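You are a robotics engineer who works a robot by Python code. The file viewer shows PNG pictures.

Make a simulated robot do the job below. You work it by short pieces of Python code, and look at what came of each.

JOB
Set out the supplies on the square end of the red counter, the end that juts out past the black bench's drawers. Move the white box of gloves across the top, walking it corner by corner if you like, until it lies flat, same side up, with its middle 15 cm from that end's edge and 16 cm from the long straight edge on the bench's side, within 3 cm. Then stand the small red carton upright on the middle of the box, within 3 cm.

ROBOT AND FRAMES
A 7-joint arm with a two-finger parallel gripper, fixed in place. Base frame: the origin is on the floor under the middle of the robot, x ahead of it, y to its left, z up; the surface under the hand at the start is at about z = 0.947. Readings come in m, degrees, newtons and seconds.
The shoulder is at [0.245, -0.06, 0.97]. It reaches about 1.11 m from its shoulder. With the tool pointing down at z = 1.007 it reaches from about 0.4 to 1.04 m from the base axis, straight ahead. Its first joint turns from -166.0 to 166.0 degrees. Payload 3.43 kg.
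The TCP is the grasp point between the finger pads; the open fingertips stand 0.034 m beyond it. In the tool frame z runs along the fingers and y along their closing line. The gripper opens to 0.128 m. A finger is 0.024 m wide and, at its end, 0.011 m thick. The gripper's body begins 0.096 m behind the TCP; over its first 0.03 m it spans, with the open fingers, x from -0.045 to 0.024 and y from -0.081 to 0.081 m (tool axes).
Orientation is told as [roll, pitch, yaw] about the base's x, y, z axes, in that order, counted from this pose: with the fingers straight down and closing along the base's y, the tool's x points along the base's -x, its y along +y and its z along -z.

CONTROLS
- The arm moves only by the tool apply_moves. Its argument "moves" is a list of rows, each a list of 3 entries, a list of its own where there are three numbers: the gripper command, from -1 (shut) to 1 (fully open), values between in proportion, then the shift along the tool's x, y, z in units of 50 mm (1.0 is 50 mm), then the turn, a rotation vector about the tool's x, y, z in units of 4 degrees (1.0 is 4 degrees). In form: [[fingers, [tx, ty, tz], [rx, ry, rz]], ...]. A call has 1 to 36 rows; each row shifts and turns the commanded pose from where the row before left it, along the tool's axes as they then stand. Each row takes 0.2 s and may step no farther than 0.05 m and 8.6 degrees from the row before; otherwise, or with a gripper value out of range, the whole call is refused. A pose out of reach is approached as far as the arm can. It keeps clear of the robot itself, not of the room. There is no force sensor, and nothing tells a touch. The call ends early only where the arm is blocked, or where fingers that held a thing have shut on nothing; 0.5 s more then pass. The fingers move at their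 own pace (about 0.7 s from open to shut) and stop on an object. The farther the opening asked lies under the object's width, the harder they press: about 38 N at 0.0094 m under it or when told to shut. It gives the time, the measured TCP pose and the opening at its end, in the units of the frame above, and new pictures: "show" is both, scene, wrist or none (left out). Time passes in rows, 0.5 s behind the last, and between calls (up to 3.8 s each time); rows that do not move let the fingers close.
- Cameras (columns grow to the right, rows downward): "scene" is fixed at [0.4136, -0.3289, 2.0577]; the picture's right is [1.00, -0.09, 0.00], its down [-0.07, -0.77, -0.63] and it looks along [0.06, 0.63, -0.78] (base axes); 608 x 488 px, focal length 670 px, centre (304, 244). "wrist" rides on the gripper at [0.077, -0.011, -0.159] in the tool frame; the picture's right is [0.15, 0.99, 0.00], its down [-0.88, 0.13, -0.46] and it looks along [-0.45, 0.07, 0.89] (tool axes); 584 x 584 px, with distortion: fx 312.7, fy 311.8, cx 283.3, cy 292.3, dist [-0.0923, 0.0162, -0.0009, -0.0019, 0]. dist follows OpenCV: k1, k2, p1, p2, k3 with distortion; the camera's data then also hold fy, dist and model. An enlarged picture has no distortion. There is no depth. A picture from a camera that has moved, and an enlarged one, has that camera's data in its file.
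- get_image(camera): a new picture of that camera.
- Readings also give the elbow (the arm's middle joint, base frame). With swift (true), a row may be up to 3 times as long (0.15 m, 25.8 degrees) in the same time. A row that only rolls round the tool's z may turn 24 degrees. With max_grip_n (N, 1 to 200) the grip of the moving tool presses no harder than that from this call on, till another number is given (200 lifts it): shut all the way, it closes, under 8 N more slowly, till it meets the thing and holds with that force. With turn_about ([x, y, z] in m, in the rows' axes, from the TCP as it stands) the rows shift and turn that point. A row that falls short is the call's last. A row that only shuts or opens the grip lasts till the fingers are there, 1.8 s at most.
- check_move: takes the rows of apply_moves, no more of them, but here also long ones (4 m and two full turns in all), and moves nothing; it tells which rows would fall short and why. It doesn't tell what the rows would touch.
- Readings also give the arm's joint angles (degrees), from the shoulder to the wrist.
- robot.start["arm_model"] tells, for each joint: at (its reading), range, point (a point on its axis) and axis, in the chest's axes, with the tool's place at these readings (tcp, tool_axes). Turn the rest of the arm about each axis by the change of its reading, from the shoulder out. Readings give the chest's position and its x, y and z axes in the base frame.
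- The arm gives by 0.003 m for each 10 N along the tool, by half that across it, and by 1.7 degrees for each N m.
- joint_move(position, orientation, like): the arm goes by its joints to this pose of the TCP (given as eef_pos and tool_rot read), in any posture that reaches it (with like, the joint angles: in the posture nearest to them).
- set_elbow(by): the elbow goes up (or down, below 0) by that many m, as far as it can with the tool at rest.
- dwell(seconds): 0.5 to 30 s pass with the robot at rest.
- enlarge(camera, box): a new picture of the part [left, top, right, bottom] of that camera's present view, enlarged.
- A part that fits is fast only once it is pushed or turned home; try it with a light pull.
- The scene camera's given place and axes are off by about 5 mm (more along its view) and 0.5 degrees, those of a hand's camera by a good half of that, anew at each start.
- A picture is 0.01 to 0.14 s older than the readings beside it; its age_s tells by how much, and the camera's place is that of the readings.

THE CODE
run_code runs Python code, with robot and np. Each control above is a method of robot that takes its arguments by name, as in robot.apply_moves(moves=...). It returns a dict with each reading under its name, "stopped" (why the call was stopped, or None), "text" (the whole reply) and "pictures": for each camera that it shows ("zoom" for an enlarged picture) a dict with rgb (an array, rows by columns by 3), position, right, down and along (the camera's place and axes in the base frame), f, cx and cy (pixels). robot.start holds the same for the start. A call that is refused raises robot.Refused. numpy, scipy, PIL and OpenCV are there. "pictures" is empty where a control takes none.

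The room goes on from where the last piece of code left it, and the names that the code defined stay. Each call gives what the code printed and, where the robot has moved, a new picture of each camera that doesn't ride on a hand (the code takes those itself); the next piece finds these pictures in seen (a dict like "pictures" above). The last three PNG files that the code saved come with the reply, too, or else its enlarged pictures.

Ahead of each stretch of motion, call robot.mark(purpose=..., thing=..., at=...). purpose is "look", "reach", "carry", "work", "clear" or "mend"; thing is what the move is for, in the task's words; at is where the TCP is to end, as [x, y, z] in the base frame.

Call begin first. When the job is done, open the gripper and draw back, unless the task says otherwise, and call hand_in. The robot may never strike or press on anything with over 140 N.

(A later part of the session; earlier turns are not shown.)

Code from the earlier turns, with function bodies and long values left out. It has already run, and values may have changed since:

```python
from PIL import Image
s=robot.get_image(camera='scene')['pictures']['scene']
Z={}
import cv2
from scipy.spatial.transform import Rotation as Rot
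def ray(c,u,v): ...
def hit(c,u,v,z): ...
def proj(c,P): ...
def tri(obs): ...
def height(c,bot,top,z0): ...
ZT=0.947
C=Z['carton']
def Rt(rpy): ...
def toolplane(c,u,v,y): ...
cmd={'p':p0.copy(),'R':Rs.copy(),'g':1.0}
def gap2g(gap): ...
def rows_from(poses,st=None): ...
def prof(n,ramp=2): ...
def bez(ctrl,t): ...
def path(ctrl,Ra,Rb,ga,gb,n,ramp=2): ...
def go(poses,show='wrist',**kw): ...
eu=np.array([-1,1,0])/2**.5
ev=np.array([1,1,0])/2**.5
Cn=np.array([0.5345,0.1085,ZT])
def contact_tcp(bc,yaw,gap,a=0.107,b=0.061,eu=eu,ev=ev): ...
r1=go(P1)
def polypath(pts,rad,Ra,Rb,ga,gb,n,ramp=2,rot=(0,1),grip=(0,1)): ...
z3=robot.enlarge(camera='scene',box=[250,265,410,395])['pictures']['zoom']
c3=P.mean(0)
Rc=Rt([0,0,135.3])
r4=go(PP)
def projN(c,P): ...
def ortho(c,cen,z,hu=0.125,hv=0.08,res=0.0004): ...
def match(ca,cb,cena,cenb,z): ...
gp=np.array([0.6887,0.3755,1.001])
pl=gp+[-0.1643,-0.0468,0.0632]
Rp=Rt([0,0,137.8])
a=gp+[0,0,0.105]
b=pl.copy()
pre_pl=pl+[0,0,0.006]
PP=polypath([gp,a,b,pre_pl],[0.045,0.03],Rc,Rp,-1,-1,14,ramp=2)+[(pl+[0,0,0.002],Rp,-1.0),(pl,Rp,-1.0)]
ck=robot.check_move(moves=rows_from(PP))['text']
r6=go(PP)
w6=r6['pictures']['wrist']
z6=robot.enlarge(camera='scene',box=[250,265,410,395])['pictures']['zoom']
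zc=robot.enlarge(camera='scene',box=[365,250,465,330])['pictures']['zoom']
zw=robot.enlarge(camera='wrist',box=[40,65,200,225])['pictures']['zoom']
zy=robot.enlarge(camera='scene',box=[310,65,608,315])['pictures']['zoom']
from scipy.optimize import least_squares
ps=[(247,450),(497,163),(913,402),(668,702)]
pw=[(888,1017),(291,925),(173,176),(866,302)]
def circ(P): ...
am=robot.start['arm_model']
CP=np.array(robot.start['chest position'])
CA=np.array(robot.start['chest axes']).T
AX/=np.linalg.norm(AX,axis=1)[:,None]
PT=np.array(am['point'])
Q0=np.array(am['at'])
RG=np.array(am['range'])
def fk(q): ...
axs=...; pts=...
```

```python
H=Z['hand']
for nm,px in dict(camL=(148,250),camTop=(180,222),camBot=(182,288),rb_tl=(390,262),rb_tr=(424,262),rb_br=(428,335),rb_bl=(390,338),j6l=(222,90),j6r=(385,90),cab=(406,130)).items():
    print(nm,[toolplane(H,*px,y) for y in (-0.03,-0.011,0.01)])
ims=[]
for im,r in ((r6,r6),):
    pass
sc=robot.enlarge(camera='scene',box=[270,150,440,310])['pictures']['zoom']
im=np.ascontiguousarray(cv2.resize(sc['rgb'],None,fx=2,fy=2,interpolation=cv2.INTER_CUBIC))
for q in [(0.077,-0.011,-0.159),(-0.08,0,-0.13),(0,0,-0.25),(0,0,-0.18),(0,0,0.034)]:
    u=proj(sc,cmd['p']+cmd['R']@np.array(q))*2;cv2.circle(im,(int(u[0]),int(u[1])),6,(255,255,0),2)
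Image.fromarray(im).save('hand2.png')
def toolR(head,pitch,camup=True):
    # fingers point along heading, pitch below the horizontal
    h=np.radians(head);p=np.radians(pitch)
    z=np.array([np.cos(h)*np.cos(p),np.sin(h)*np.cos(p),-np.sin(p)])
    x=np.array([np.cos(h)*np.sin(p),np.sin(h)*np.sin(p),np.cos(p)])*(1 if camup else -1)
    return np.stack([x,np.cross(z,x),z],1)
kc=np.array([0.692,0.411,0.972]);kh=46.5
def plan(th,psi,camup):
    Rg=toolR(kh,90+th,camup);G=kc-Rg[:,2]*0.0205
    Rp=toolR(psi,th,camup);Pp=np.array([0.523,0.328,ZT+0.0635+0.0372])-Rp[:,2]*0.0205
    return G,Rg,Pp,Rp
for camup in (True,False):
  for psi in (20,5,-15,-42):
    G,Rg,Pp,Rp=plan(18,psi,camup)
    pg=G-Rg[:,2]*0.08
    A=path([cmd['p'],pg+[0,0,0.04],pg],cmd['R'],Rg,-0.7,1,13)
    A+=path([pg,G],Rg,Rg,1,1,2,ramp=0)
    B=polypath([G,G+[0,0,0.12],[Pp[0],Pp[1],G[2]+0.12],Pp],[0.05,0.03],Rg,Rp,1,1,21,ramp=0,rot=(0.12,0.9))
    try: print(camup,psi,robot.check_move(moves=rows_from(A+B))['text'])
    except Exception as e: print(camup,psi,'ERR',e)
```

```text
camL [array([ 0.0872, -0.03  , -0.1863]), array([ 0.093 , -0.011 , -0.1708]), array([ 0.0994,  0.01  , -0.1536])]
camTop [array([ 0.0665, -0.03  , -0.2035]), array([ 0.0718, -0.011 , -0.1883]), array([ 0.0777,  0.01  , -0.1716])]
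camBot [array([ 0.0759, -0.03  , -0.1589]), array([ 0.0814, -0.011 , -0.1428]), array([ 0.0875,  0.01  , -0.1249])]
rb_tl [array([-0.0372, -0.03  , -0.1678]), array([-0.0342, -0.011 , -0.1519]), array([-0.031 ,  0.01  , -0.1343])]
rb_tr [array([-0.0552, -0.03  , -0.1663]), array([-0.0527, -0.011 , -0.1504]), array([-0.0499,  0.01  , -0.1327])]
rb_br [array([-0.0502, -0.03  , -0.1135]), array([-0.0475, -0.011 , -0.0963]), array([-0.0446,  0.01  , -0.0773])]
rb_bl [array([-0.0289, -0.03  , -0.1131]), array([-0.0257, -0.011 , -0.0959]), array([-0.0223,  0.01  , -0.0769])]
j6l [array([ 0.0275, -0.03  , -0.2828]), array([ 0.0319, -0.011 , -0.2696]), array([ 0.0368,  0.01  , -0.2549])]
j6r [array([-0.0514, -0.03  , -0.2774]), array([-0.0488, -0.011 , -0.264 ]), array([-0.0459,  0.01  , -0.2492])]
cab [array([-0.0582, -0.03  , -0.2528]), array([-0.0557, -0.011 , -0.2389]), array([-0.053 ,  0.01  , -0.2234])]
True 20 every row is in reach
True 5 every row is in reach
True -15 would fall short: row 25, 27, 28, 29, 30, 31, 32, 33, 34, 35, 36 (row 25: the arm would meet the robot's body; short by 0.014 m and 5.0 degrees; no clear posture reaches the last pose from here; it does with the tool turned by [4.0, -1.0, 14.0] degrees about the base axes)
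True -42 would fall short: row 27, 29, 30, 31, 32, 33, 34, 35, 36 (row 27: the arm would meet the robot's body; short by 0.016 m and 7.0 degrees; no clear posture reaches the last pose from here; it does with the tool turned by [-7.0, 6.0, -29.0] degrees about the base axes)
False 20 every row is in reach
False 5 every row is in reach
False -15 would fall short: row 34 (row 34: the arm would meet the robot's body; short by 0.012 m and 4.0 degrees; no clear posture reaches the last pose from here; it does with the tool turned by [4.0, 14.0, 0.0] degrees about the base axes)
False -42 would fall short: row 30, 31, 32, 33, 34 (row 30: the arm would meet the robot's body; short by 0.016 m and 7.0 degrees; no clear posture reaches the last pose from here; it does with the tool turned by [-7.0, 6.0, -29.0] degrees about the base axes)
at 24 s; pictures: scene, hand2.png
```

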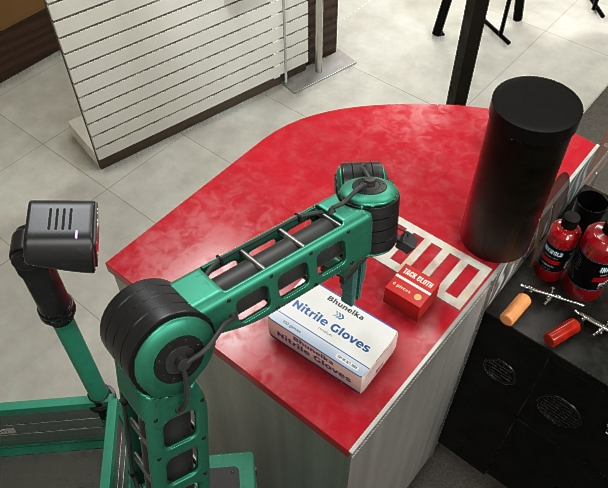

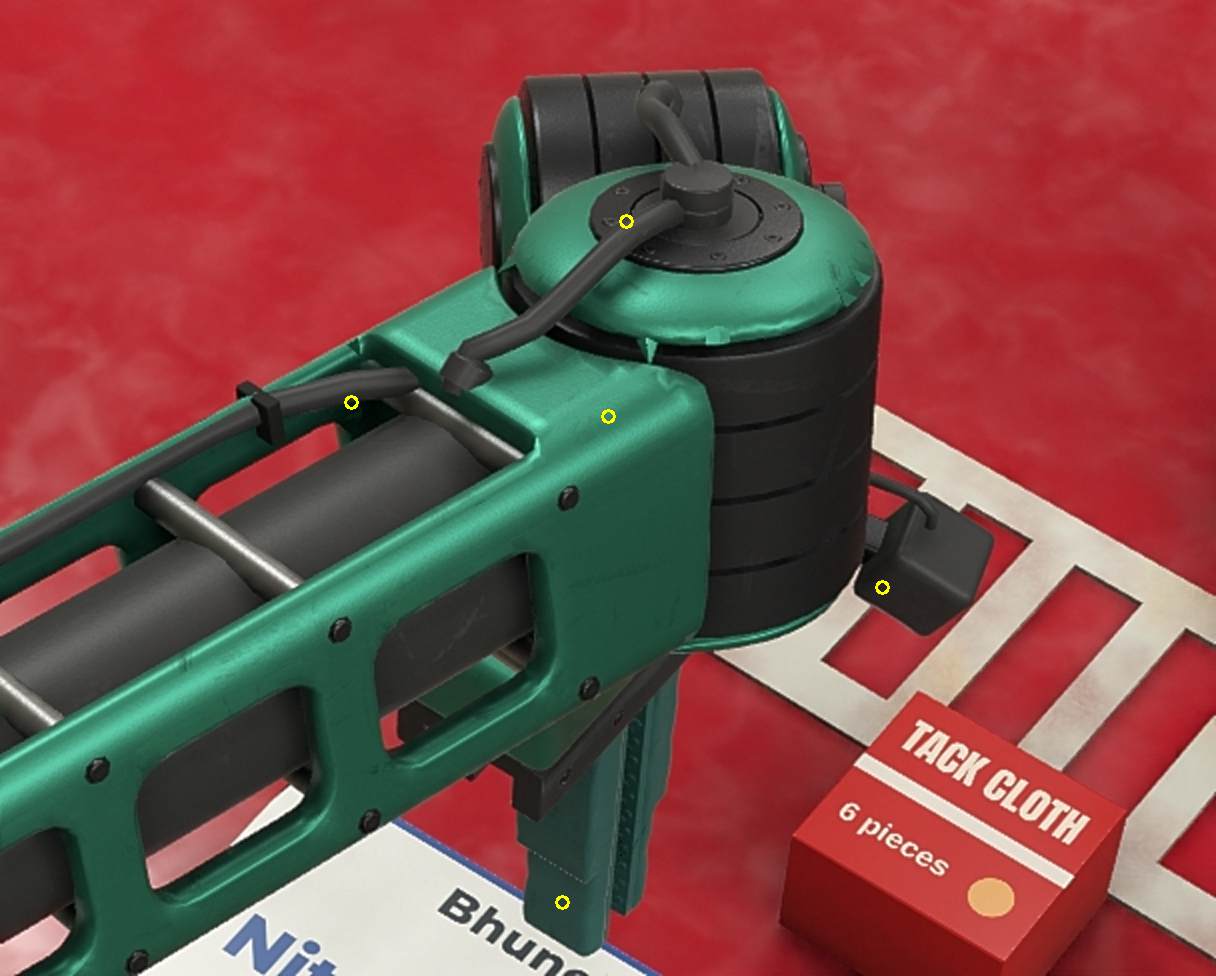

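```python
def boxpts(lo,hi):
    return np.array([[x,y,z] for x in np.linspace(lo[0],hi[0],3) for y in np.linspace(lo[1],hi[1],5) for z in np.linspace(lo[2],hi[2],3)])
body=np.vstack([boxpts((-0.05,-0.085,-0.16),(0.03,0.085,-0.096)),boxpts((0.06,-0.03,-0.195),(0.102,0.01,-0.14))])
def clear(poses):
    dc=[];db=[];dt=[]
    for p,R,g in poses:
        P=p+body@R.T;j=p+R@np.array([0,0,-0.252])
        dc.append(min((np.linalg.norm(P[:,:2]-[0.909,0.56],axis=1)-0.079).min(),np.linalg.norm(j[:2]-[0.909,0.56])-0.079-0.06))
        q=P-[0.523,0.328,0.979];q=np.abs(np.stack([q@eu,q@ev,q[:,2]],1))-[0.113,0.066,0.033]
        db.append(np.linalg.norm(np.maximum(q,0),axis=1).min());dt.append(P[:,2].min()-ZT)
    return round(min(dc),3),round(min(db),3),round(min(dt),3)
for th in (20,):
  for psi in (46,35,28,22,16,10,4):
    G,Rg,Pp,Rp=plan(th,psi,False)
    pg=G+[-0.007,-0.007,0.075]
    A=path([cmd['p'],pg+[0,0,0.04],pg],cmd['R'],Rg,-0.7,1,10,ramp=0)
    A+=path([pg,G],Rg,Rg,1,1,2,ramp=0)
    B=polypath([G,G+[-0.01,-0.01,0.115],[Pp[0],Pp[1],G[2]+0.115],Pp],[0.05,0.03],Rg,Rp,1,1,20,ramp=0,rot=(0.12,0.9))
    Cc=path([Pp,Pp+[0,0,0.10]-Rp[:,2]*0.05],Rp,Rp,1,1,4,ramp=0)
    print(th,psi,clear(A+B+Cc),robot.check_move(moves=rows_from(A+B+Cc))['text'])
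```

```text
20 46 (np.float64(0.034), np.float64(0.071), np.float64(0.06)) would fall short: row 30, 31, 32, 33, 34, 35 (row 30: joint 4 at its end (1 is at the shoulder); short by 0.011 m and 4.0 degrees; another posture of the arm reaches the last pose)
20 35 (np.float64(0.034), np.float64(0.06), np.float64(0.06)) would fall short: row 30, 31, 32, 33 (row 30: joint 4 at its end (1 is at the shoulder); short by 0.004 m and 1.0 degrees; another posture of the arm reaches the last pose)
20 28 (np.float64(0.034), np.float64(0.053), np.float64(0.06)) would fall short: row 32 (row 32: joint 4 at its end (1 is at the shoulder); short by 0.01 m and 0.0 degrees; another posture of the arm reaches the last pose)
20 22 (np.float64(0.034), np.float64(0.05), np.float64(0.06)) every row is in reach
20 16 (np.float64(0.034), np.float64(0.051), np.float64(0.06)) would fall short: row 35, 36 (row 35: the arm would meet the robot's body; short by 0.026 m and 0.0 degrees; no clear posture reaches the last pose from here; it does with the tool turned by [-4.0, 14.0, 0.0] degrees about the base axes)
20 10 (np.float64(0.034), np.float64(0.048), np.float64(0.06)) would fall short: row 35, 36 (row 35: the arm would meet the robot's body; short by 0.027 m and 0.0 degrees; no clear posture reaches the last pose from here; it does with the tool turned by [2.0, 11.0, 10.0] degrees about the base axes)
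20 4 (np.float64(0.034), np.float64(0.047), np.float64(0.06)) would fall short: row 35, 36 (row 35: the arm would meet the robot's body; short by 0.021 m and 0.0 degrees; no clear posture reaches the last pose from here; it does with the tool turned by [6.0, 22.0, 20.0] degrees about the base axes)
at 24 s; pictures: scene
```

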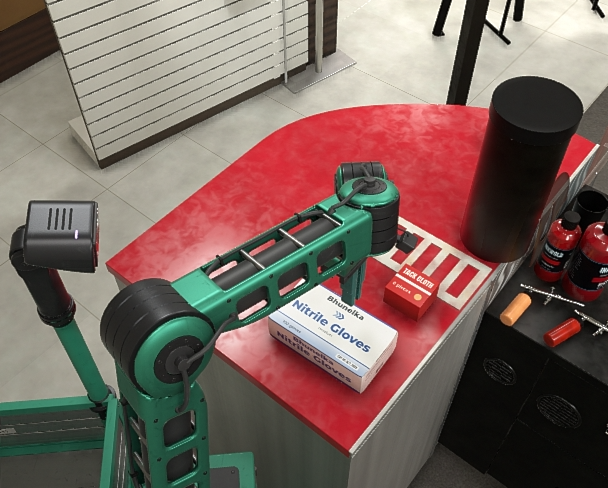

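```python
def ik(p,R,q3,q0):
    def res(x):
        q=np.insert(x,2,q3);a,A,_,_=fk(q)
        return np.r_[(a+[0.015,0,-0.006]-p)*5,Rot.from_matrix(A.T@R).as_rotvec()]
    lo=np.delete(RG[:,0],2);hi=np.delete(RG[:,1],2)
    r=least_squares(res,np.clip(np.delete(q0,2),lo+1,hi-1),bounds=(lo,hi));return np.insert(r.x,2,q3),r.cost
G,Rg,Pp,Rp=plan(20,14,False)
for q3 in (0,-20,-40,-60,-80):
    q,c=ik(G,Rg,q3,np.array([-60,35,q3,70,-40,90,40.]));_,_,pts,axs=fk(q);pts=pts+[0.012,0,0]
    j5=pts[4]+axs[4]*((pts[5]-pts[4])@axs[4])
    d=min(np.linalg.norm((j5+s_*axs[4])[:2]-[0.909,0.56])-0.079-0.045 for s_ in(-0.06,0,0.06))
    print('grasp',q.round(0),round(c,5),'j5',j5,'clear',round(d,3))
for q3 in (20,0,-20,-40,-60,-80):
    q,c=ik(Pp,Rp,q3,np.array([-100,0,q3,135,60,-30,40.]));_,_,pts,axs=fk(q)
    print('place',q.round(0),round(c,5),'elbow',pts[3],'j5',pts[4])
pg=G+[-0.012,-0.012,0.07]
A=path([cmd['p'],pg+[-0.01,-0.01,0.045],pg],cmd['R'],Rg,-0.7,1,10,ramp=0)+path([pg,G],Rg,Rg,1,1,2,ramp=0)
B=polypath([G,G+[-0.01,-0.01,0.115],[Pp[0],Pp[1],G[2]+0.115],Pp],[0.05,0.03],Rg,Rp,1,1,19,ramp=0,rot=(0.12,0.9))
Cc=path([Pp,Pp+[0,0,0.13]],Rp,toolR(14,45,False),1,1,5,ramp=0)
print(G,Pp,clear(A+B+Cc),robot.check_move(moves=rows_from(A+B+Cc))['text'])
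```

```text
grasp [-48.  41.   0.  63.   4.  97.  -3.] 0.0 j5 [0.6922 0.4205 1.2531] clear 0.12
grasp [-53.  40. -20.  66. -63.  82.  51.] 0.01684 j5 [0.7216 0.3725 1.2594] clear 0.125
grasp [-61.  43. -40.  64. -84.  70.  63.] 0.02825 j5 [0.7272 0.3674 1.2715] clear 0.125
grasp [-72.  45. -60.  70. -84.  59.  55.] 0.04679 j5 [0.6947 0.3651 1.2848] clear 0.148
grasp [-83.  50. -80.  77. -84.  49.  47.] 0.08235 j5 [0.6501 0.3645 1.2939] clear 0.183
place [-84.   8.  20. 141.  75.   9.  59.] 0.0 elbow [0.2419 0.0394 1.4162] j5 [0.1833 0.2354 1.1693]
place [-102.    7.    0.  141.   72.    9.   59.] 0.0 elbow [0.2251 0.0357 1.4166] j5 [0.1832 0.2355 1.1694]
place [-120.    8.  -20.  141.   69.    9.   59.] 0.0 elbow [0.2081 0.0324 1.4162] j5 [0.1832 0.2356 1.1694]
place [-138.    9.  -40.  141.   65.    9.   59.] 0.0 elbow [0.1867 0.029  1.4146] j5 [0.1832 0.2357 1.1695]
place [-154.   13.  -60.  141.   59.    8.   59.] 0.0 elbow [0.1522 0.0253 1.4094] j5 [0.1832 0.2359 1.1696]
place [-164.   25.  -80.  140.   43.    8.   59.] 0.00017 elbow [0.0683 0.0326 1.3813] j5 [0.1833 0.2406 1.1661]
[0.6968 0.4161 0.9913] [0.5043 0.3233 1.0547] (np.float64(0.034), np.float64(0.05), np.float64(0.06)) every row is in reach
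at 24 s; pictures: scene
```

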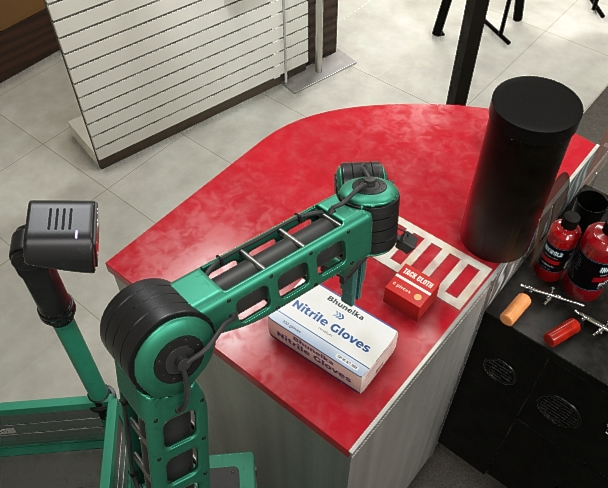

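```python
def go(poses,show='wrist',**kw):
    r=robot.apply_moves(moves=rows_from(poses),show=show,**kw)
    if r['stopped']: cmd['p']=np.array(r['eef_pos']);cmd['R']=Rt(r['tool_rot'])
    else: cmd['p'],cmd['R'],cmd['g']=poses[-1]
    print(r['text']);print('stopped',r['stopped'],'cmd',cmd['p'],'rot err',np.degrees(Rot.from_matrix(Rt(r['tool_rot'])@cmd['R'].T).as_rotvec()))
    return r
g118=gap2g(0.118)
A=path([cmd['p'],pg+[-0.01,-0.01,0.045],pg],cmd['R'],Rg,-0.5,g118,16,ramp=2)
ck=robot.check_move(moves=rows_from(A))['text'];print(ck);assert 'every row is in reach' in ck
robot.mark(purpose='mend',thing='small red carton',at=[float(x) for x in G])
r7=go(A)
w7=r7['pictures']['wrist']
Image.fromarray(w7['rgb']).resize((1168,1168),Image.LANCZOS).save('w7.png')
```

```text
every row is in reach
clock: 29.9
eef_pos: [0.6863, 0.404, 1.0597]
tool_rot: [-0.2, 19.8, 46.3]
finger_gap: 0.1189
joint angles: [-53.0, 37.7, -7.1, 58.6, 15.2, 103.8, -15.1]
elbow: [0.4392, 0.1869, 1.308]
joints allow a turn about the tool's z of: [0.0, -220.0]
chest position: [0.2582, -0.0005, 0.9658]
chest axes: [[0.9999, 0.0, -0.0138], [0.0, 1.0, -0.0001], [0.0138, 0.0001, 0.9999]]
stopped None cmd [0.6848 0.4041 1.0613] rot err [ 0.0151 -0.2741 -0.1319]
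at 30 s; pictures: scene, w7.png
```

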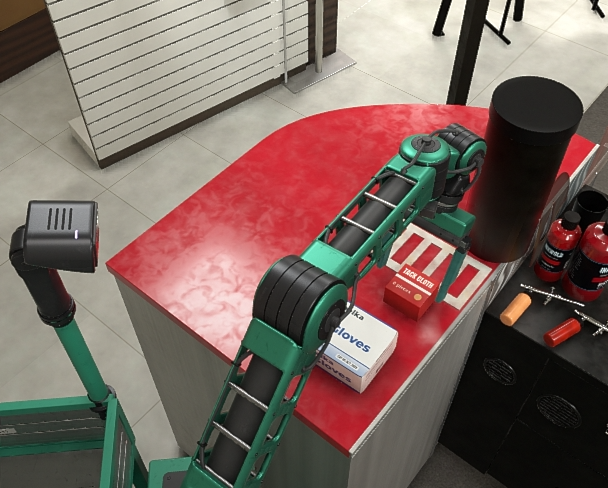

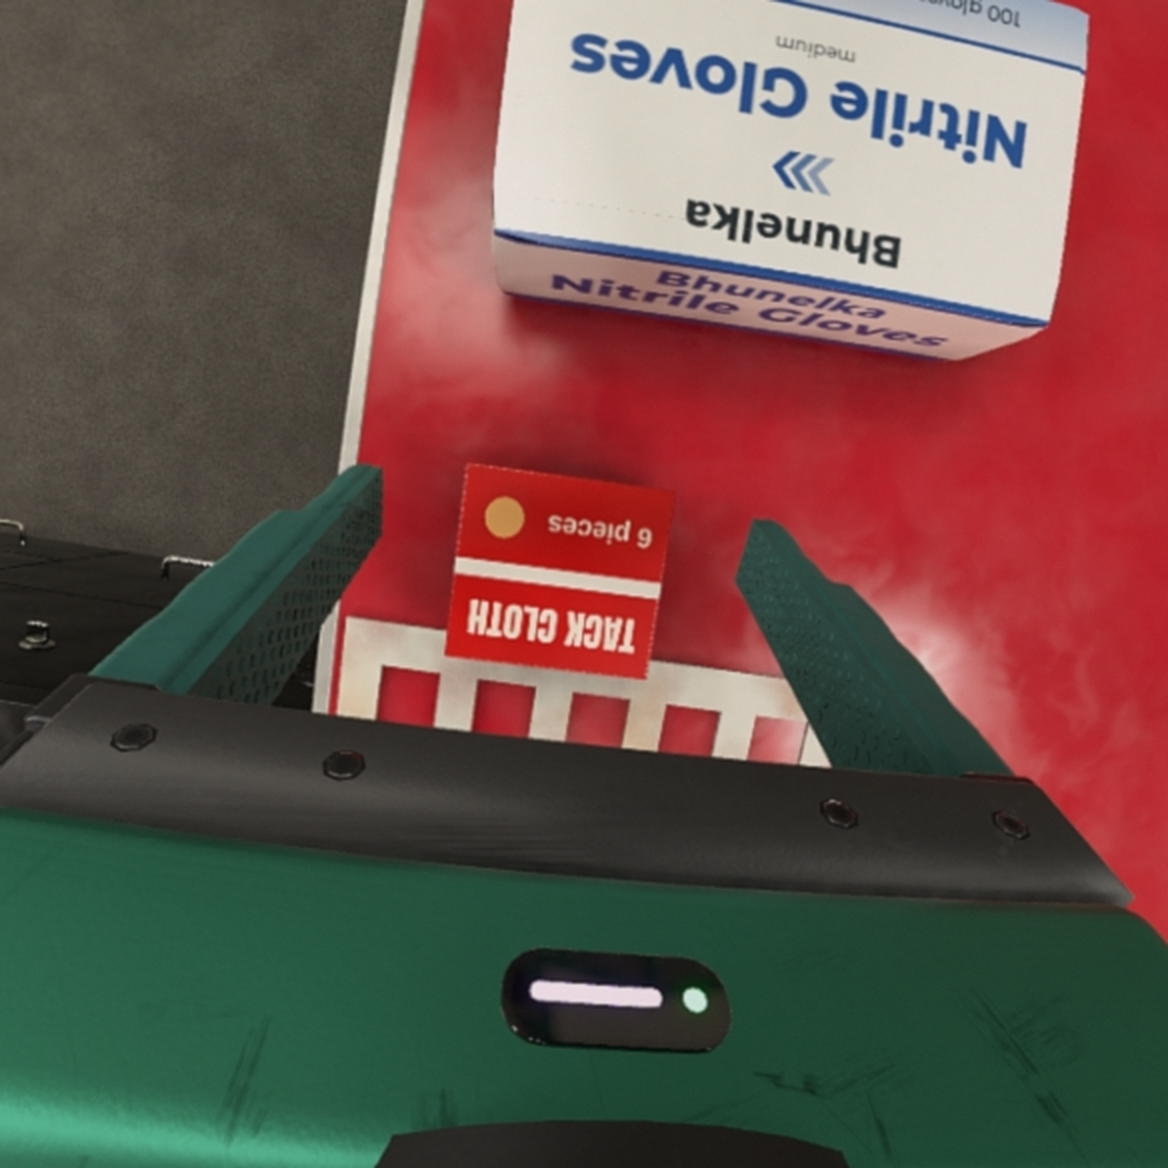

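```python
Q=np.array([hit(w7,u/2,v/2,0.997) for u,v in [(674,492),(645,680),(445,656),(467,463)]])
print(Q,Q.mean(0),[round(np.linalg.norm(Q[i]-Q[(i+1)%4]),4) for i in range(4)],np.degrees(np.arctan2(*(Q[1]+Q[2]-Q[0]-Q[3])[[1,0]])))
assert np.linalg.norm(Q.mean(0)[:2]-kc[:2])<0.006
G2=G.copy();G2[:2]+=(Q.mean(0)[:2]-kc[:2])*0.6-np.array([0.001,0]);G2[2]=0.9925
A=path([cmd['p'],G2],Rg,Rg,g118,g118,6,ramp=1)+[(G2,Rg,-1.0)]
ck=robot.check_move(moves=rows_from(A))['text'];print(ck,clear(A));assert 'every row is in reach' in ck
robot.mark(purpose='mend',thing='small red carton',at=[float(x) for x in G2])
r8=go(A,max_grip_n=32)
w8=r8['pictures']['wrist']
Image.fromarray(w8['rgb']).resize((1168,1168),Image.LANCZOS).save('w8.png')
```

```text
[[0.6365 0.4115 0.997 ]
 [0.6873 0.4653 0.997 ]
 [0.7444 0.4114 0.997 ]
 [0.6935 0.3575 0.997 ]] [0.6904 0.4114 0.997 ] [np.float64(0.0741), np.float64(0.0785), np.float64(0.0741), np.float64(0.0785)] 46.63156873866947
every row is in reach (np.float64(0.036), np.float64(0.145), np.float64(0.119))
clock: 33.3
eef_pos: [0.696, 0.4146, 0.9914]
tool_rot: [0.0, 20.2, 46.4]
finger_gap: 0.0776
joint angles: [-50.9, 41.0, -2.8, 62.1, 16.8, 96.8, -14.9]
elbow: [0.4556, 0.1966, 1.2864]
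joints allow a turn about the tool's z of: [240.0, -240.0]
chest position: [0.2582, -0.0005, 0.9658]
chest axes: [[0.9999, 0.0, -0.0138], [0.0, 1.0, 0.0], [0.0138, 0.0, 0.9999]]
stopped None cmd [0.6949 0.4163 0.9925] rot err [-0.145   0.1378 -0.1   ]
at 33 s; pictures: scene, w8.png
```

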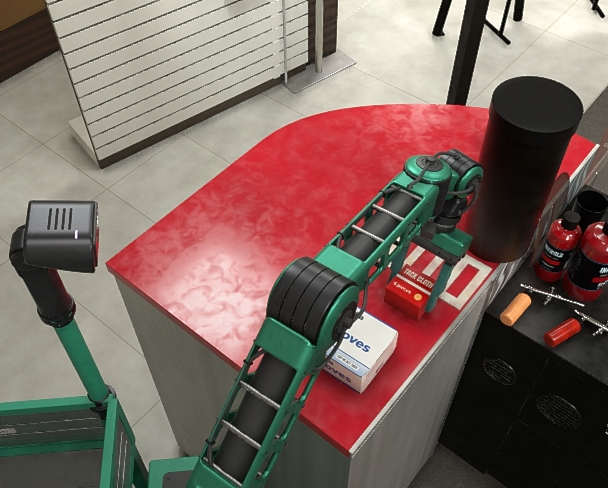

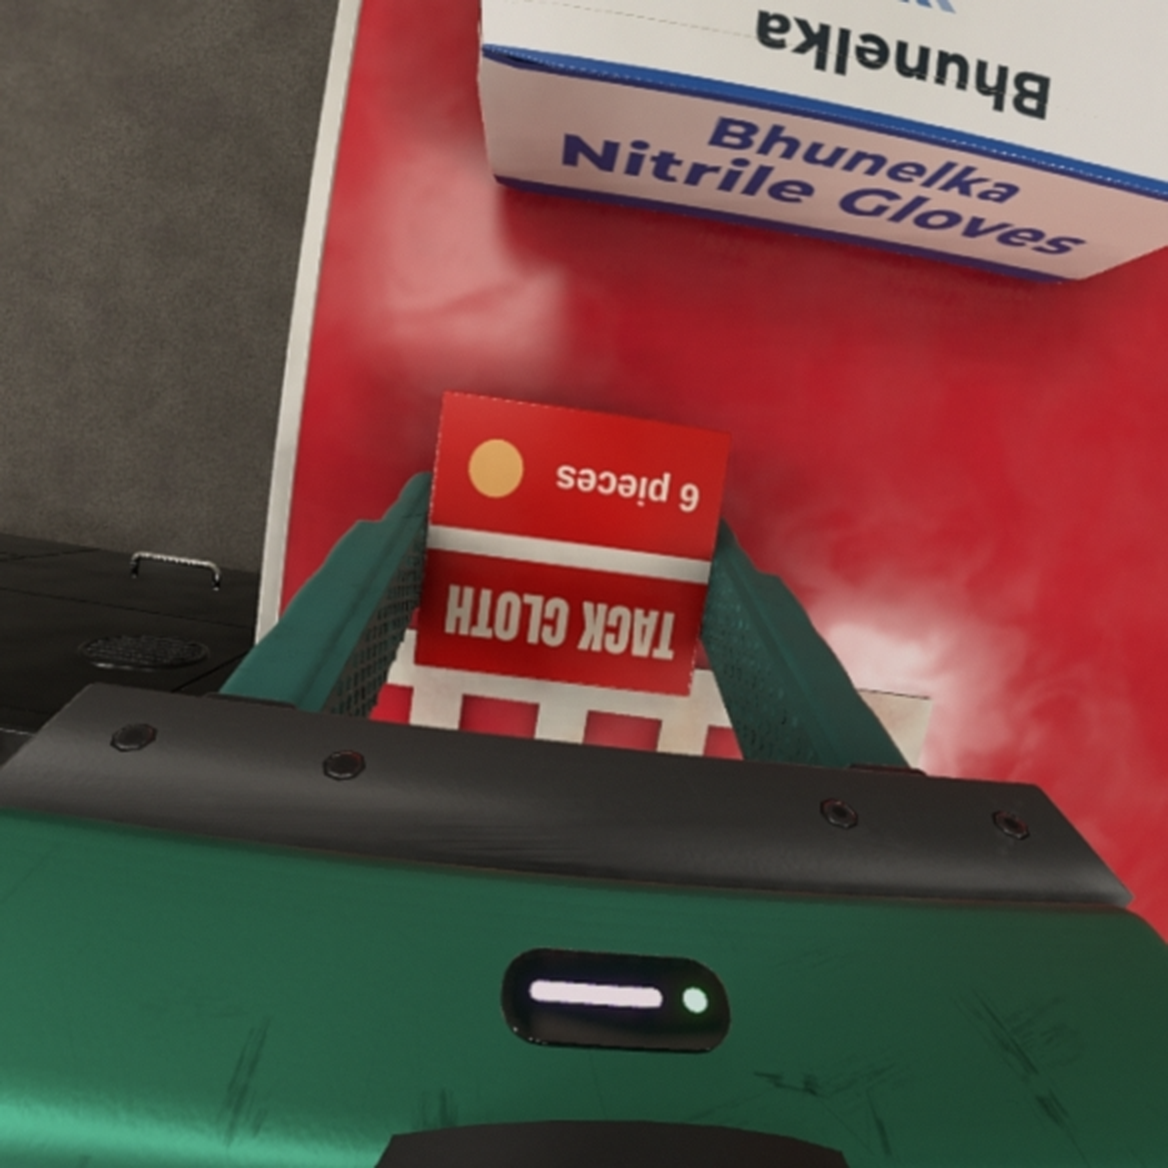

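```python
Q=np.array([hit(w8,u/2,v/2,0.997) for u,v in [(732,434),(690,696),(414,663),(444,391)]])
print(Q,Q.mean(0),[round(np.linalg.norm(Q[i]-Q[(i+1)%4]),4) for i in range(4)])
p8=np.array(r8['eef_pos']);R8=Rt(r8['tool_rot'])
K8=np.vstack([Q,Q-[0,0,0.05]]);Kt=(K8-p8)@R8
kbot=Kt[[0,3,4,7]].mean(0);print('carton centre / bottom in tool',Kt.mean(0),kbot)
Rp=toolR(14,20.2,False)
top=np.array([0.5235,0.328,1.0115])
Pp=top-Rp@kbot
print('Pp',Pp,(Pp+Kt@Rp.T))
hz=Pp[2]+0.055
above=Pp+[0,0,0.014]
B=polypath([G2,[G2[0]-0.015,G2[1]-0.012,hz],[Pp[0],Pp[1],hz],above],[0.06,0.035],Rg,Rp,-1,-1,27,ramp=3,rot=(0.10,0.88))
for p,R,g in B:
    Kk=p+Kt@R.T
    print(p,'low',Kk[:,2].min().round(3),'v-gap',(((Kk-top)@ev).min()-0.062).round(3))
Cc=path([above,Pp],Rp,Rp,-1,-1,1,ramp=0)+path([Pp,Pp+[0,0,0.13]],Rp,toolR(14,45,False),1,1,5,ramp=0)
print(clear(B+Cc),robot.check_move(moves=rows_from(B+Cc))['text'])
```

```text
[[0.6362 0.4111 0.997 ]
 [0.6867 0.4646 0.997 ]
 [0.7429 0.4113 0.997 ]
 [0.6926 0.3578 0.997 ]] [0.6896 0.4112 0.997 ] [np.float64(0.0736), np.float64(0.0775), np.float64(0.0735), np.float64(0.0776)]
carton centre / bottom in tool [-0.0002  0.0023  0.0206] [0.0343 0.0021 0.0333]
Pp [0.5052 0.3213 1.0551] [[0.4899 0.3596 1.0114]
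 [0.4898 0.36   1.0849]
 [0.5085 0.2847 1.0851]
 [0.5086 0.2843 1.0116]
 [0.5384 0.3717 1.0114]
 [0.5383 0.3721 1.0849]
 [0.557  0.2968 1.0851]
 [0.5571 0.2964 1.0116]]
[0.6945 0.416  0.9958] low 0.951 v-gap 0.076
[0.6936 0.4153 1.0024] low 0.958 v-gap 0.075
[0.6923 0.4143 1.0123] low 0.968 v-gap 0.074
[0.6907 0.4129 1.0256] low 0.981 v-gap 0.071
[0.689  0.4116 1.0388] low 0.99 v-gap 0.07
[0.6873 0.4102 1.052 ] low 0.999 v-gap 0.067
[0.6847 0.4085 1.0651] low 1.008 v-gap 0.063
[0.6804 0.4059 1.0775] low 1.018 v-gap 0.058
[0.674  0.4024 1.0887] low 1.027 v-gap 0.051
[0.6654 0.3979 1.0979] low 1.034 v-gap 0.042
[0.6549 0.3927 1.1044] low 1.039 v-gap 0.031
[0.6434 0.3871 1.1083] low 1.042 v-gap 0.02
[0.6314 0.3813 1.1099] low 1.043 v-gap 0.008
[0.6193 0.3755 1.1101] low 1.044 v-gap -0.003
[0.6072 0.3698 1.1101] low 1.044 v-gap -0.015
[0.5951 0.364  1.1101] low 1.046 v-gap -0.025
[0.583  0.3583 1.1101] low 1.047 v-gap -0.036
[0.5709 0.3525 1.1101] low 1.05 v-gap -0.047
[0.5588 0.3468 1.1101] low 1.052 v-gap -0.057
[0.5467 0.341  1.1101] low 1.056 v-gap -0.067
[0.5346 0.3352 1.1101] low 1.059 v-gap -0.077
[0.5227 0.3296 1.1078] low 1.061 v-gap -0.087
[0.5125 0.3248 1.1008] low 1.057 v-gap -0.096
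[0.5068 0.322  1.0891] low 1.045 v-gap -0.102
[0.5053 0.3213 1.0792] low 1.035 v-gap -0.103
[0.5052 0.3213 1.0725] low 1.029 v-gap -0.103
[0.5052 0.3213 1.0691] low 1.025 v-gap -0.103
(np.float64(0.036), np.float64(0.051), np.float64(0.061)) every row is in reach
at 33 s; pictures: scene
```

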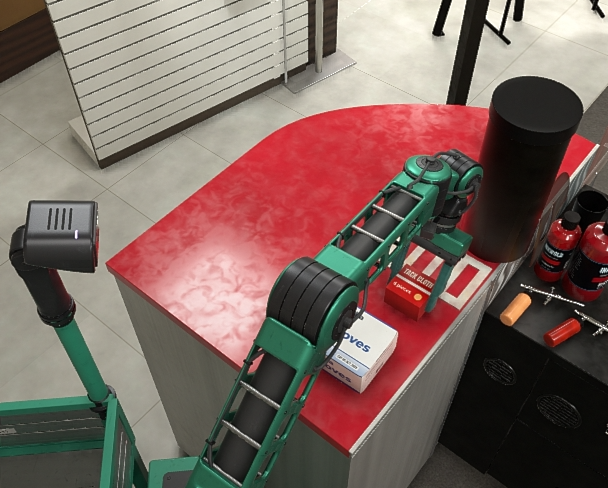

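```python
robot.mark(purpose='carry',thing='small red carton',at=[float(x) for x in Pp])
r9=go(B)
w9=r9['pictures']['wrist']
Image.fromarray(w9['rgb']).resize((1168,1168),Image.LANCZOS).save('w9.png')
z9=robot.enlarge(camera='scene',box=[250,265,410,395])['pictures']['zoom']
Image.fromarray(z9['rgb']).resize((1216,976),Image.LANCZOS).save('z9.png')
```

```text
clock: 39.1
eef_pos: [0.5059, 0.3198, 1.0679]
tool_rot: [0.4, -69.8, 14.1]
finger_gap: 0.0776
joint angles: [-78.2, 6.0, 25.5, 140.5, 75.6, 8.8, 56.8]
elbow: [0.2457, 0.0252, 1.4192]
joints allow a turn about the tool's z of: [110.0, -220.0]
chest position: [0.2581, -0.0005, 0.9659]
chest axes: [[0.9999, 0.0, -0.0136], [0.0, 1.0, 0.0], [0.0136, 0.0, 0.9999]]
stopped None cmd [0.5052 0.3213 1.0691] rot err [0.134  0.0335 0.4754]
at 39 s; pictures: scene, w9.png, z9.png
```

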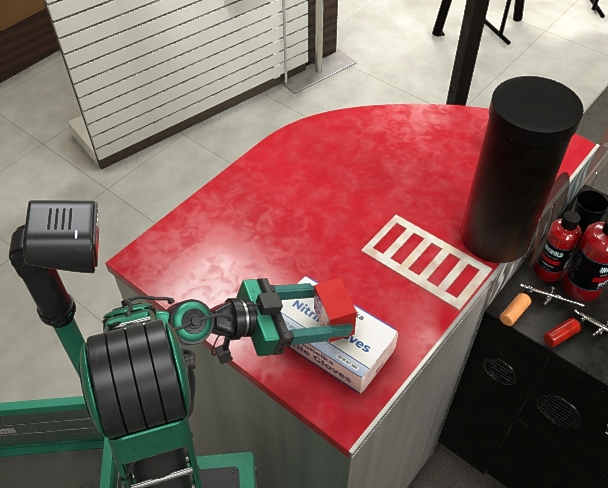

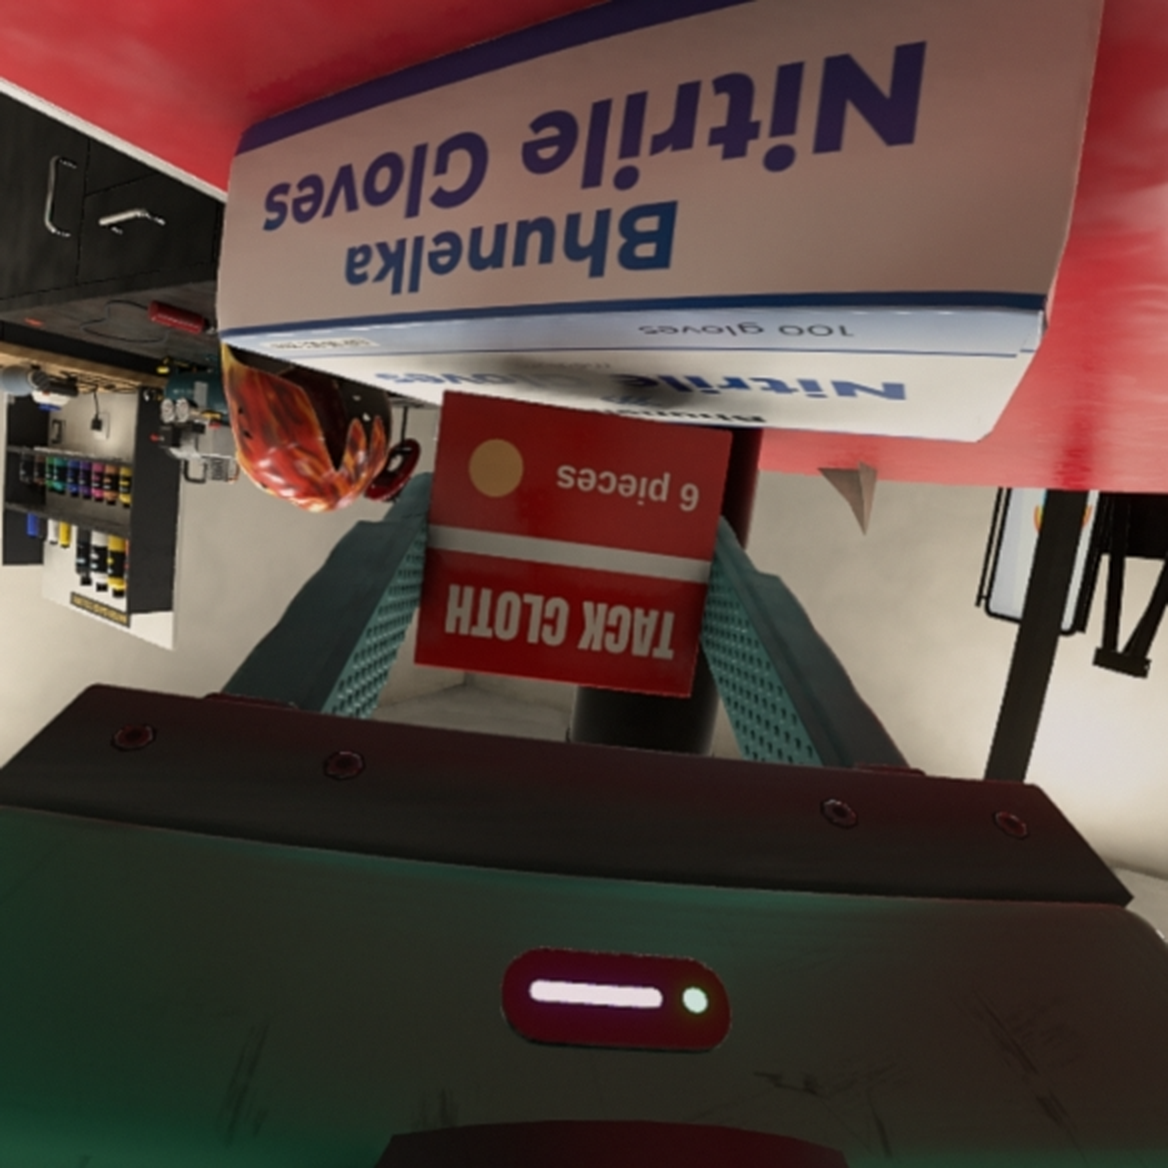

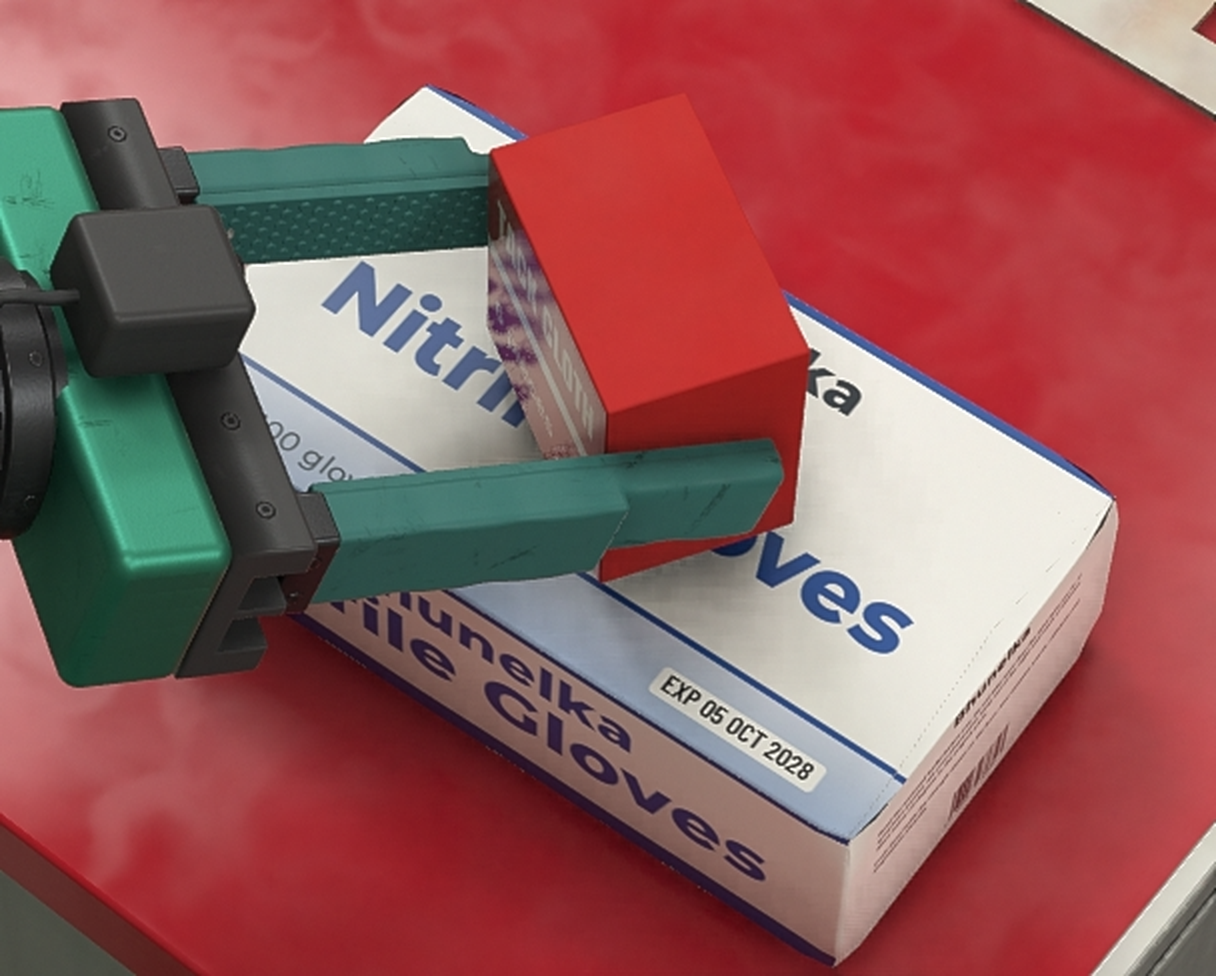

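```python
p9=np.array(r9['eef_pos']);R9=Rt(r9['tool_rot'])
print('carton by hand',(p9+Kt@R9.T)[[0,3,4,7]])
def zat(c,u,v,xy):
    d=ray(c,u,v);t=((np.array(xy[:2])-c['position'][:2])@d[:2])/(d[:2]@d[:2]);return c['position']+t*d
off=np.array([-0.005,0.001,0])
for nm,a,b in (('N bl',(322,302),(905,383)),('N tl',(362,261),(908,400)),('1 of 100',(251,428),(853,326)),('far corner',(428,85),(978,441)),('near-r corner',(848,840),(219,336))):
    X=hit(z3,a[0]/2,a[1]/2,1.0115)+off;print(nm,X,zat(w9,b[0]/2,b[1]/2,X))
print('carton bottom corners',tri([(w9,222,195.5),(z9,602/2,581/2)]),tri([(w9,366,217),(z9,489/2,325/2)]))
Q=np.array([hit(z9,u/2,v/2,1.098) for u,v in [(491,151),(685,92),(809,352),(608,413)]])
print(Q,Q.mean(0),[round(np.linalg.norm(Q[i]-Q[(i+1)%4]),4) for i in range(4)],'box',c3)
```

```text
carton by hand [[0.4902 0.3581 1.0242]
 [0.5096 0.283  1.0243]
 [0.5386 0.3706 1.0242]
 [0.558  0.2955 1.0243]]
N bl [0.4528 0.3755 1.0115] [0.451  0.3774 1.0092]
N tl [0.4639 0.3869 1.0115] [0.4614 0.3894 1.0094]
1 of 100 [0.4324 0.3402 1.0115] [0.4301 0.3431 1.0094]
far corner [0.4857 0.4399 1.0115] [0.4829 0.4422 1.0089]
near-r corner [0.5613 0.2154 1.0115] [0.561  0.2141 1.0083]
carton bottom corners (array([0.517 , 0.2825, 1.0207]), [array([0.3, 0.2]), array([0.1, 0.4])]) (array([0.4973, 0.3603, 1.0197]), [array([-2.6, -1.9]), array([-1.6, -3.4])])
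[[0.4971 0.3549 1.098 ]
 [0.5446 0.3676 1.098 ]
 [0.5632 0.2923 1.098 ]
 [0.5158 0.2803 1.098 ]] [0.5302 0.3238 1.098 ] [np.float64(0.0491), np.float64(0.0776), np.float64(0.0489), np.float64(0.0769)] box [0.5286 0.3276 1.01  ]
at 39 s; pictures: none, as the robot has not moved
```

```python
Pf=above+[-0.0015,0.003,-0.015]
A=path([above,Pf],Rp,Rp,-1,-1,4,ramp=1)
ck=robot.check_move(moves=rows_from(A))['text'];print(ck);assert 'every row is in reach' in ck
robot.mark(purpose='carry',thing='small red carton',at=[float(x) for x in Pf])
r10=go(A)
w10=r10['pictures']['wrist']
zz=robot.enlarge(camera='wrist',box=[185,150,405,370])['pictures']['zoom']
Image.fromarray(zz['rgb'][::-1,::-1]).resize((1168,1168),Image.LANCZOS).save('w10.png')
```

```text
every row is in reach
clock: 40.2
eef_pos: [0.5049, 0.3218, 1.0563]
tool_rot: [-0.1, -70.0, 14.2]
finger_gap: 0.0776
joint angles: [-78.6, 7.9, 25.7, 141.2, 76.4, 8.2, 59.0]
elbow: [0.2465, 0.0412, 1.4159]
joints allow a turn about the tool's z of: [110.0, -230.0]
chest position: [0.258, -0.0007, 0.9659]
chest axes: [[0.9999, 0.0, -0.0135], [0.0, 1.0, 0.0001], [0.0135, -0.0001, 0.9999]]
stopped None cmd [0.5037 0.3243 1.0541] rot err [ 0.0154 -0.2023  0.1061]
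at 40 s; pictures: scene, w10.png
```

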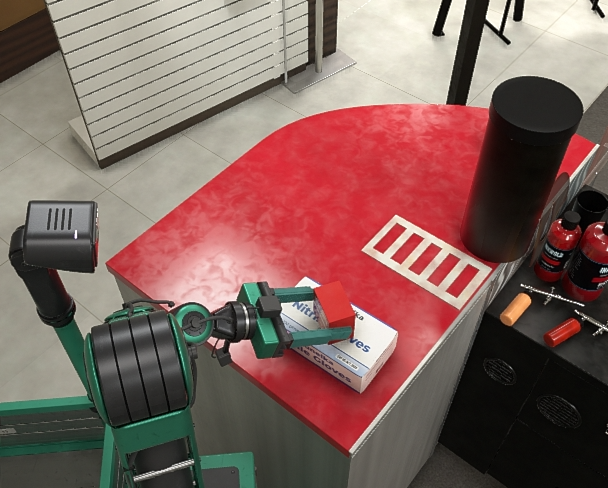

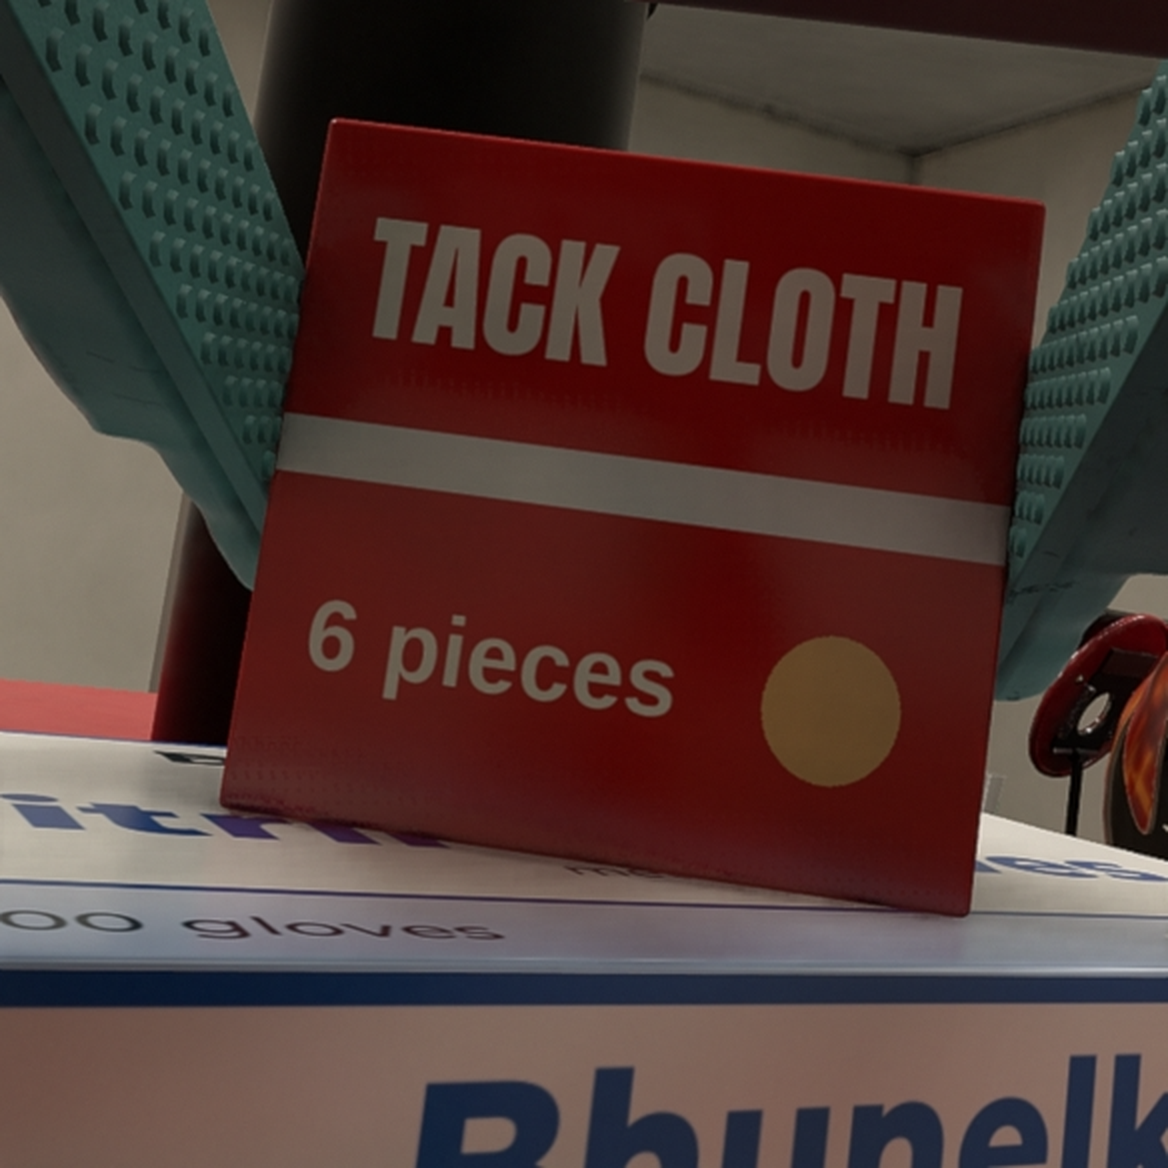

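```python
Pe=Pf+[-0.02,-0.005,0.145]
A=[(Pf,Rp,1.0)]+path([Pf,Pf+[0,0,0.07],Pe],Rp,toolR(14,50,False),1,1,9,ramp=2)
ck=robot.check_move(moves=rows_from(A))['text'];print(ck);assert 'every row is in reach' in ck
robot.mark(purpose='clear',thing='small red carton',at=[float(x) for x in Pe])
rows=rows_from(A);rows[0]=[1.0,[0,0,0],[0,0,0]]
r11=robot.apply_moves(moves=rows,show='wrist');print(r11['text'],r11['stopped'])
w11=r11['pictures']['wrist']
Image.fromarray(w11['rgb']).save('w11.png')
z11=robot.enlarge(camera='scene',box=[250,265,410,395])['pictures']['zoom']
Image.fromarray(z11['rgb']).resize((1216,976),Image.LANCZOS).save('z11.png')
```

```text
every row is in reach
clock: 45.6
eef_pos: [0.4849, 0.3192, 1.1977]
tool_rot: [0.2, -40.0, 14.3]
finger_gap: 0.1274
joint angles: [-133.0, -9.1, -33.6, 108.5, 75.6, 42.5, 14.2]
elbow: [0.2889, -0.0713, 1.4247]
joints allow a turn about the tool's z of: [160.0, -180.0]
chest position: [0.2581, -0.0005, 0.9659]
chest axes: [[0.9999, 0.0, -0.0136], [0.0, 1.0, 0.0], [0.0136, 0.0, 0.9999]] None
at 46 s; pictures: scene, w11.png, z11.png
```

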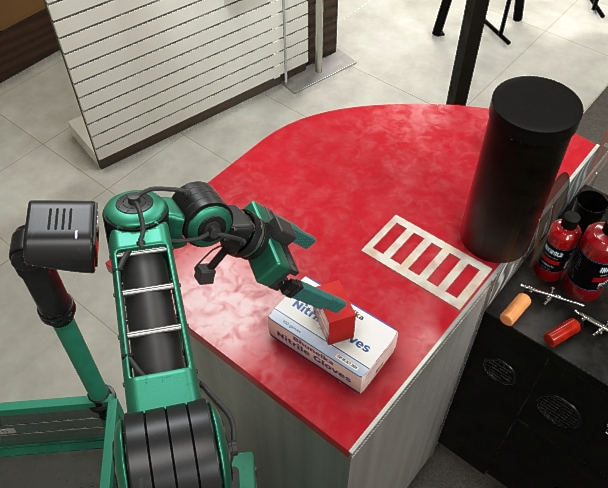

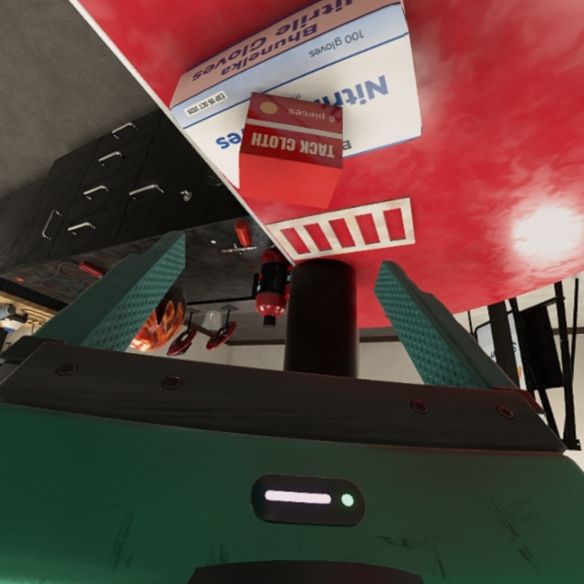

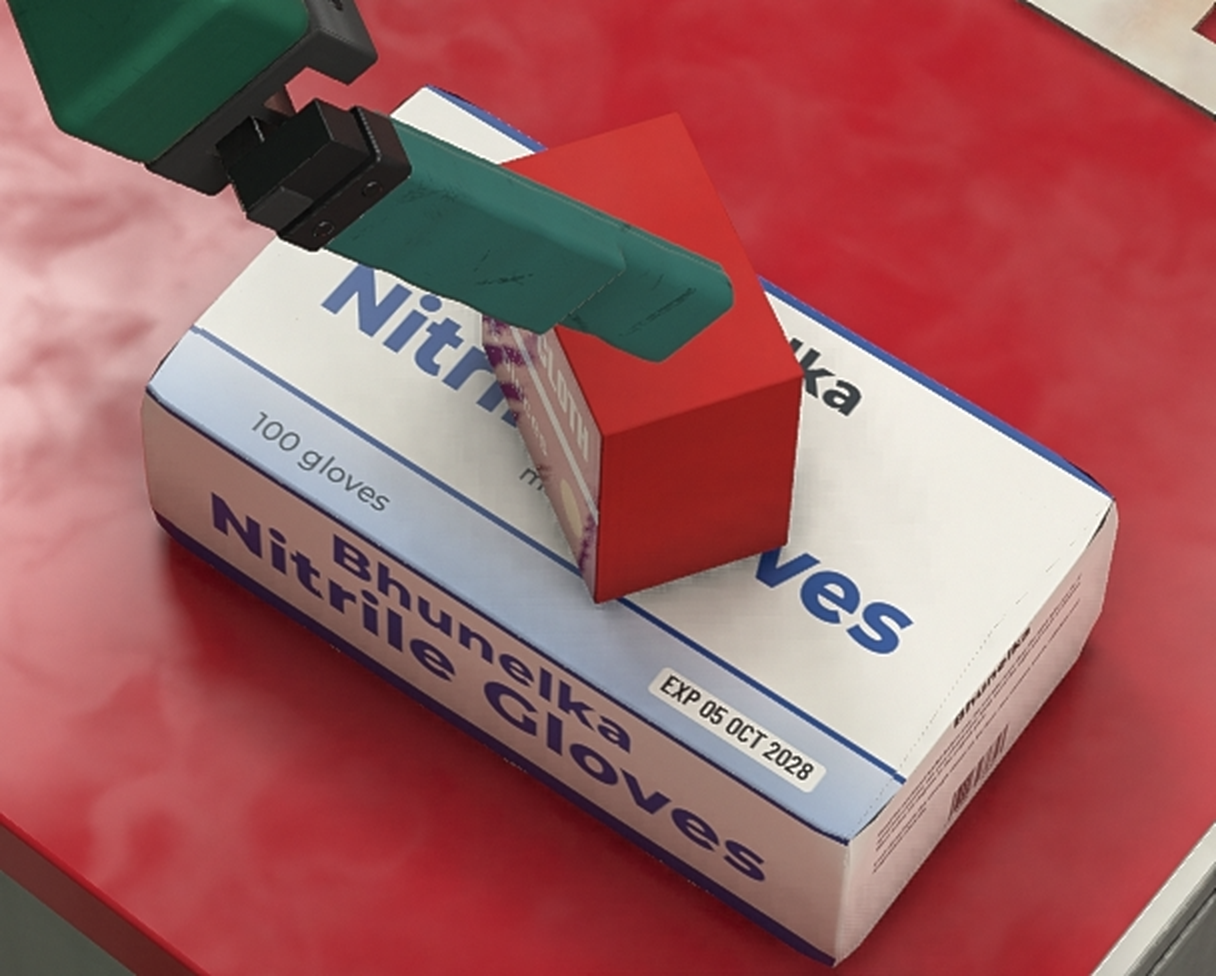

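```python
P=np.array([hit(z11,u/2,v/2,1.010) for u,v in [(147,387),(428,86),(1113,497),(848,840)]]);cb=P.mean(0)
print('box from long edge, end edge',(cb-Cn)@eu,(cb-Cn)@ev)
kt=(hit(z11,677/2,112/2,1.0855)+hit(z11,603/2,435/2,1.0855))/2
kb=(hit(z11,484/2,345/2,1.0115)+hit(z11,787/2,544/2,1.0115))/2
print('carton offset',kt-cb,kb-cb)
a=s['rgb'][60:360,350:608];b=seen['scene']['rgb'][60:360,350:608]
d=np.clip(np.abs(a.astype(int)-b)*3,0,255).astype(np.uint8)
Image.fromarray(np.hstack([a,b,d])).resize((1548,600)).save('diff.png')
```

```text
box from long edge, end edge 0.1590214206034666 0.1506812705041978
carton offset [ 0.0009 -0.0008  0.0755] [ 0.0015 -0.0015  0.0015]
at 46 s; pictures: diff.png
```

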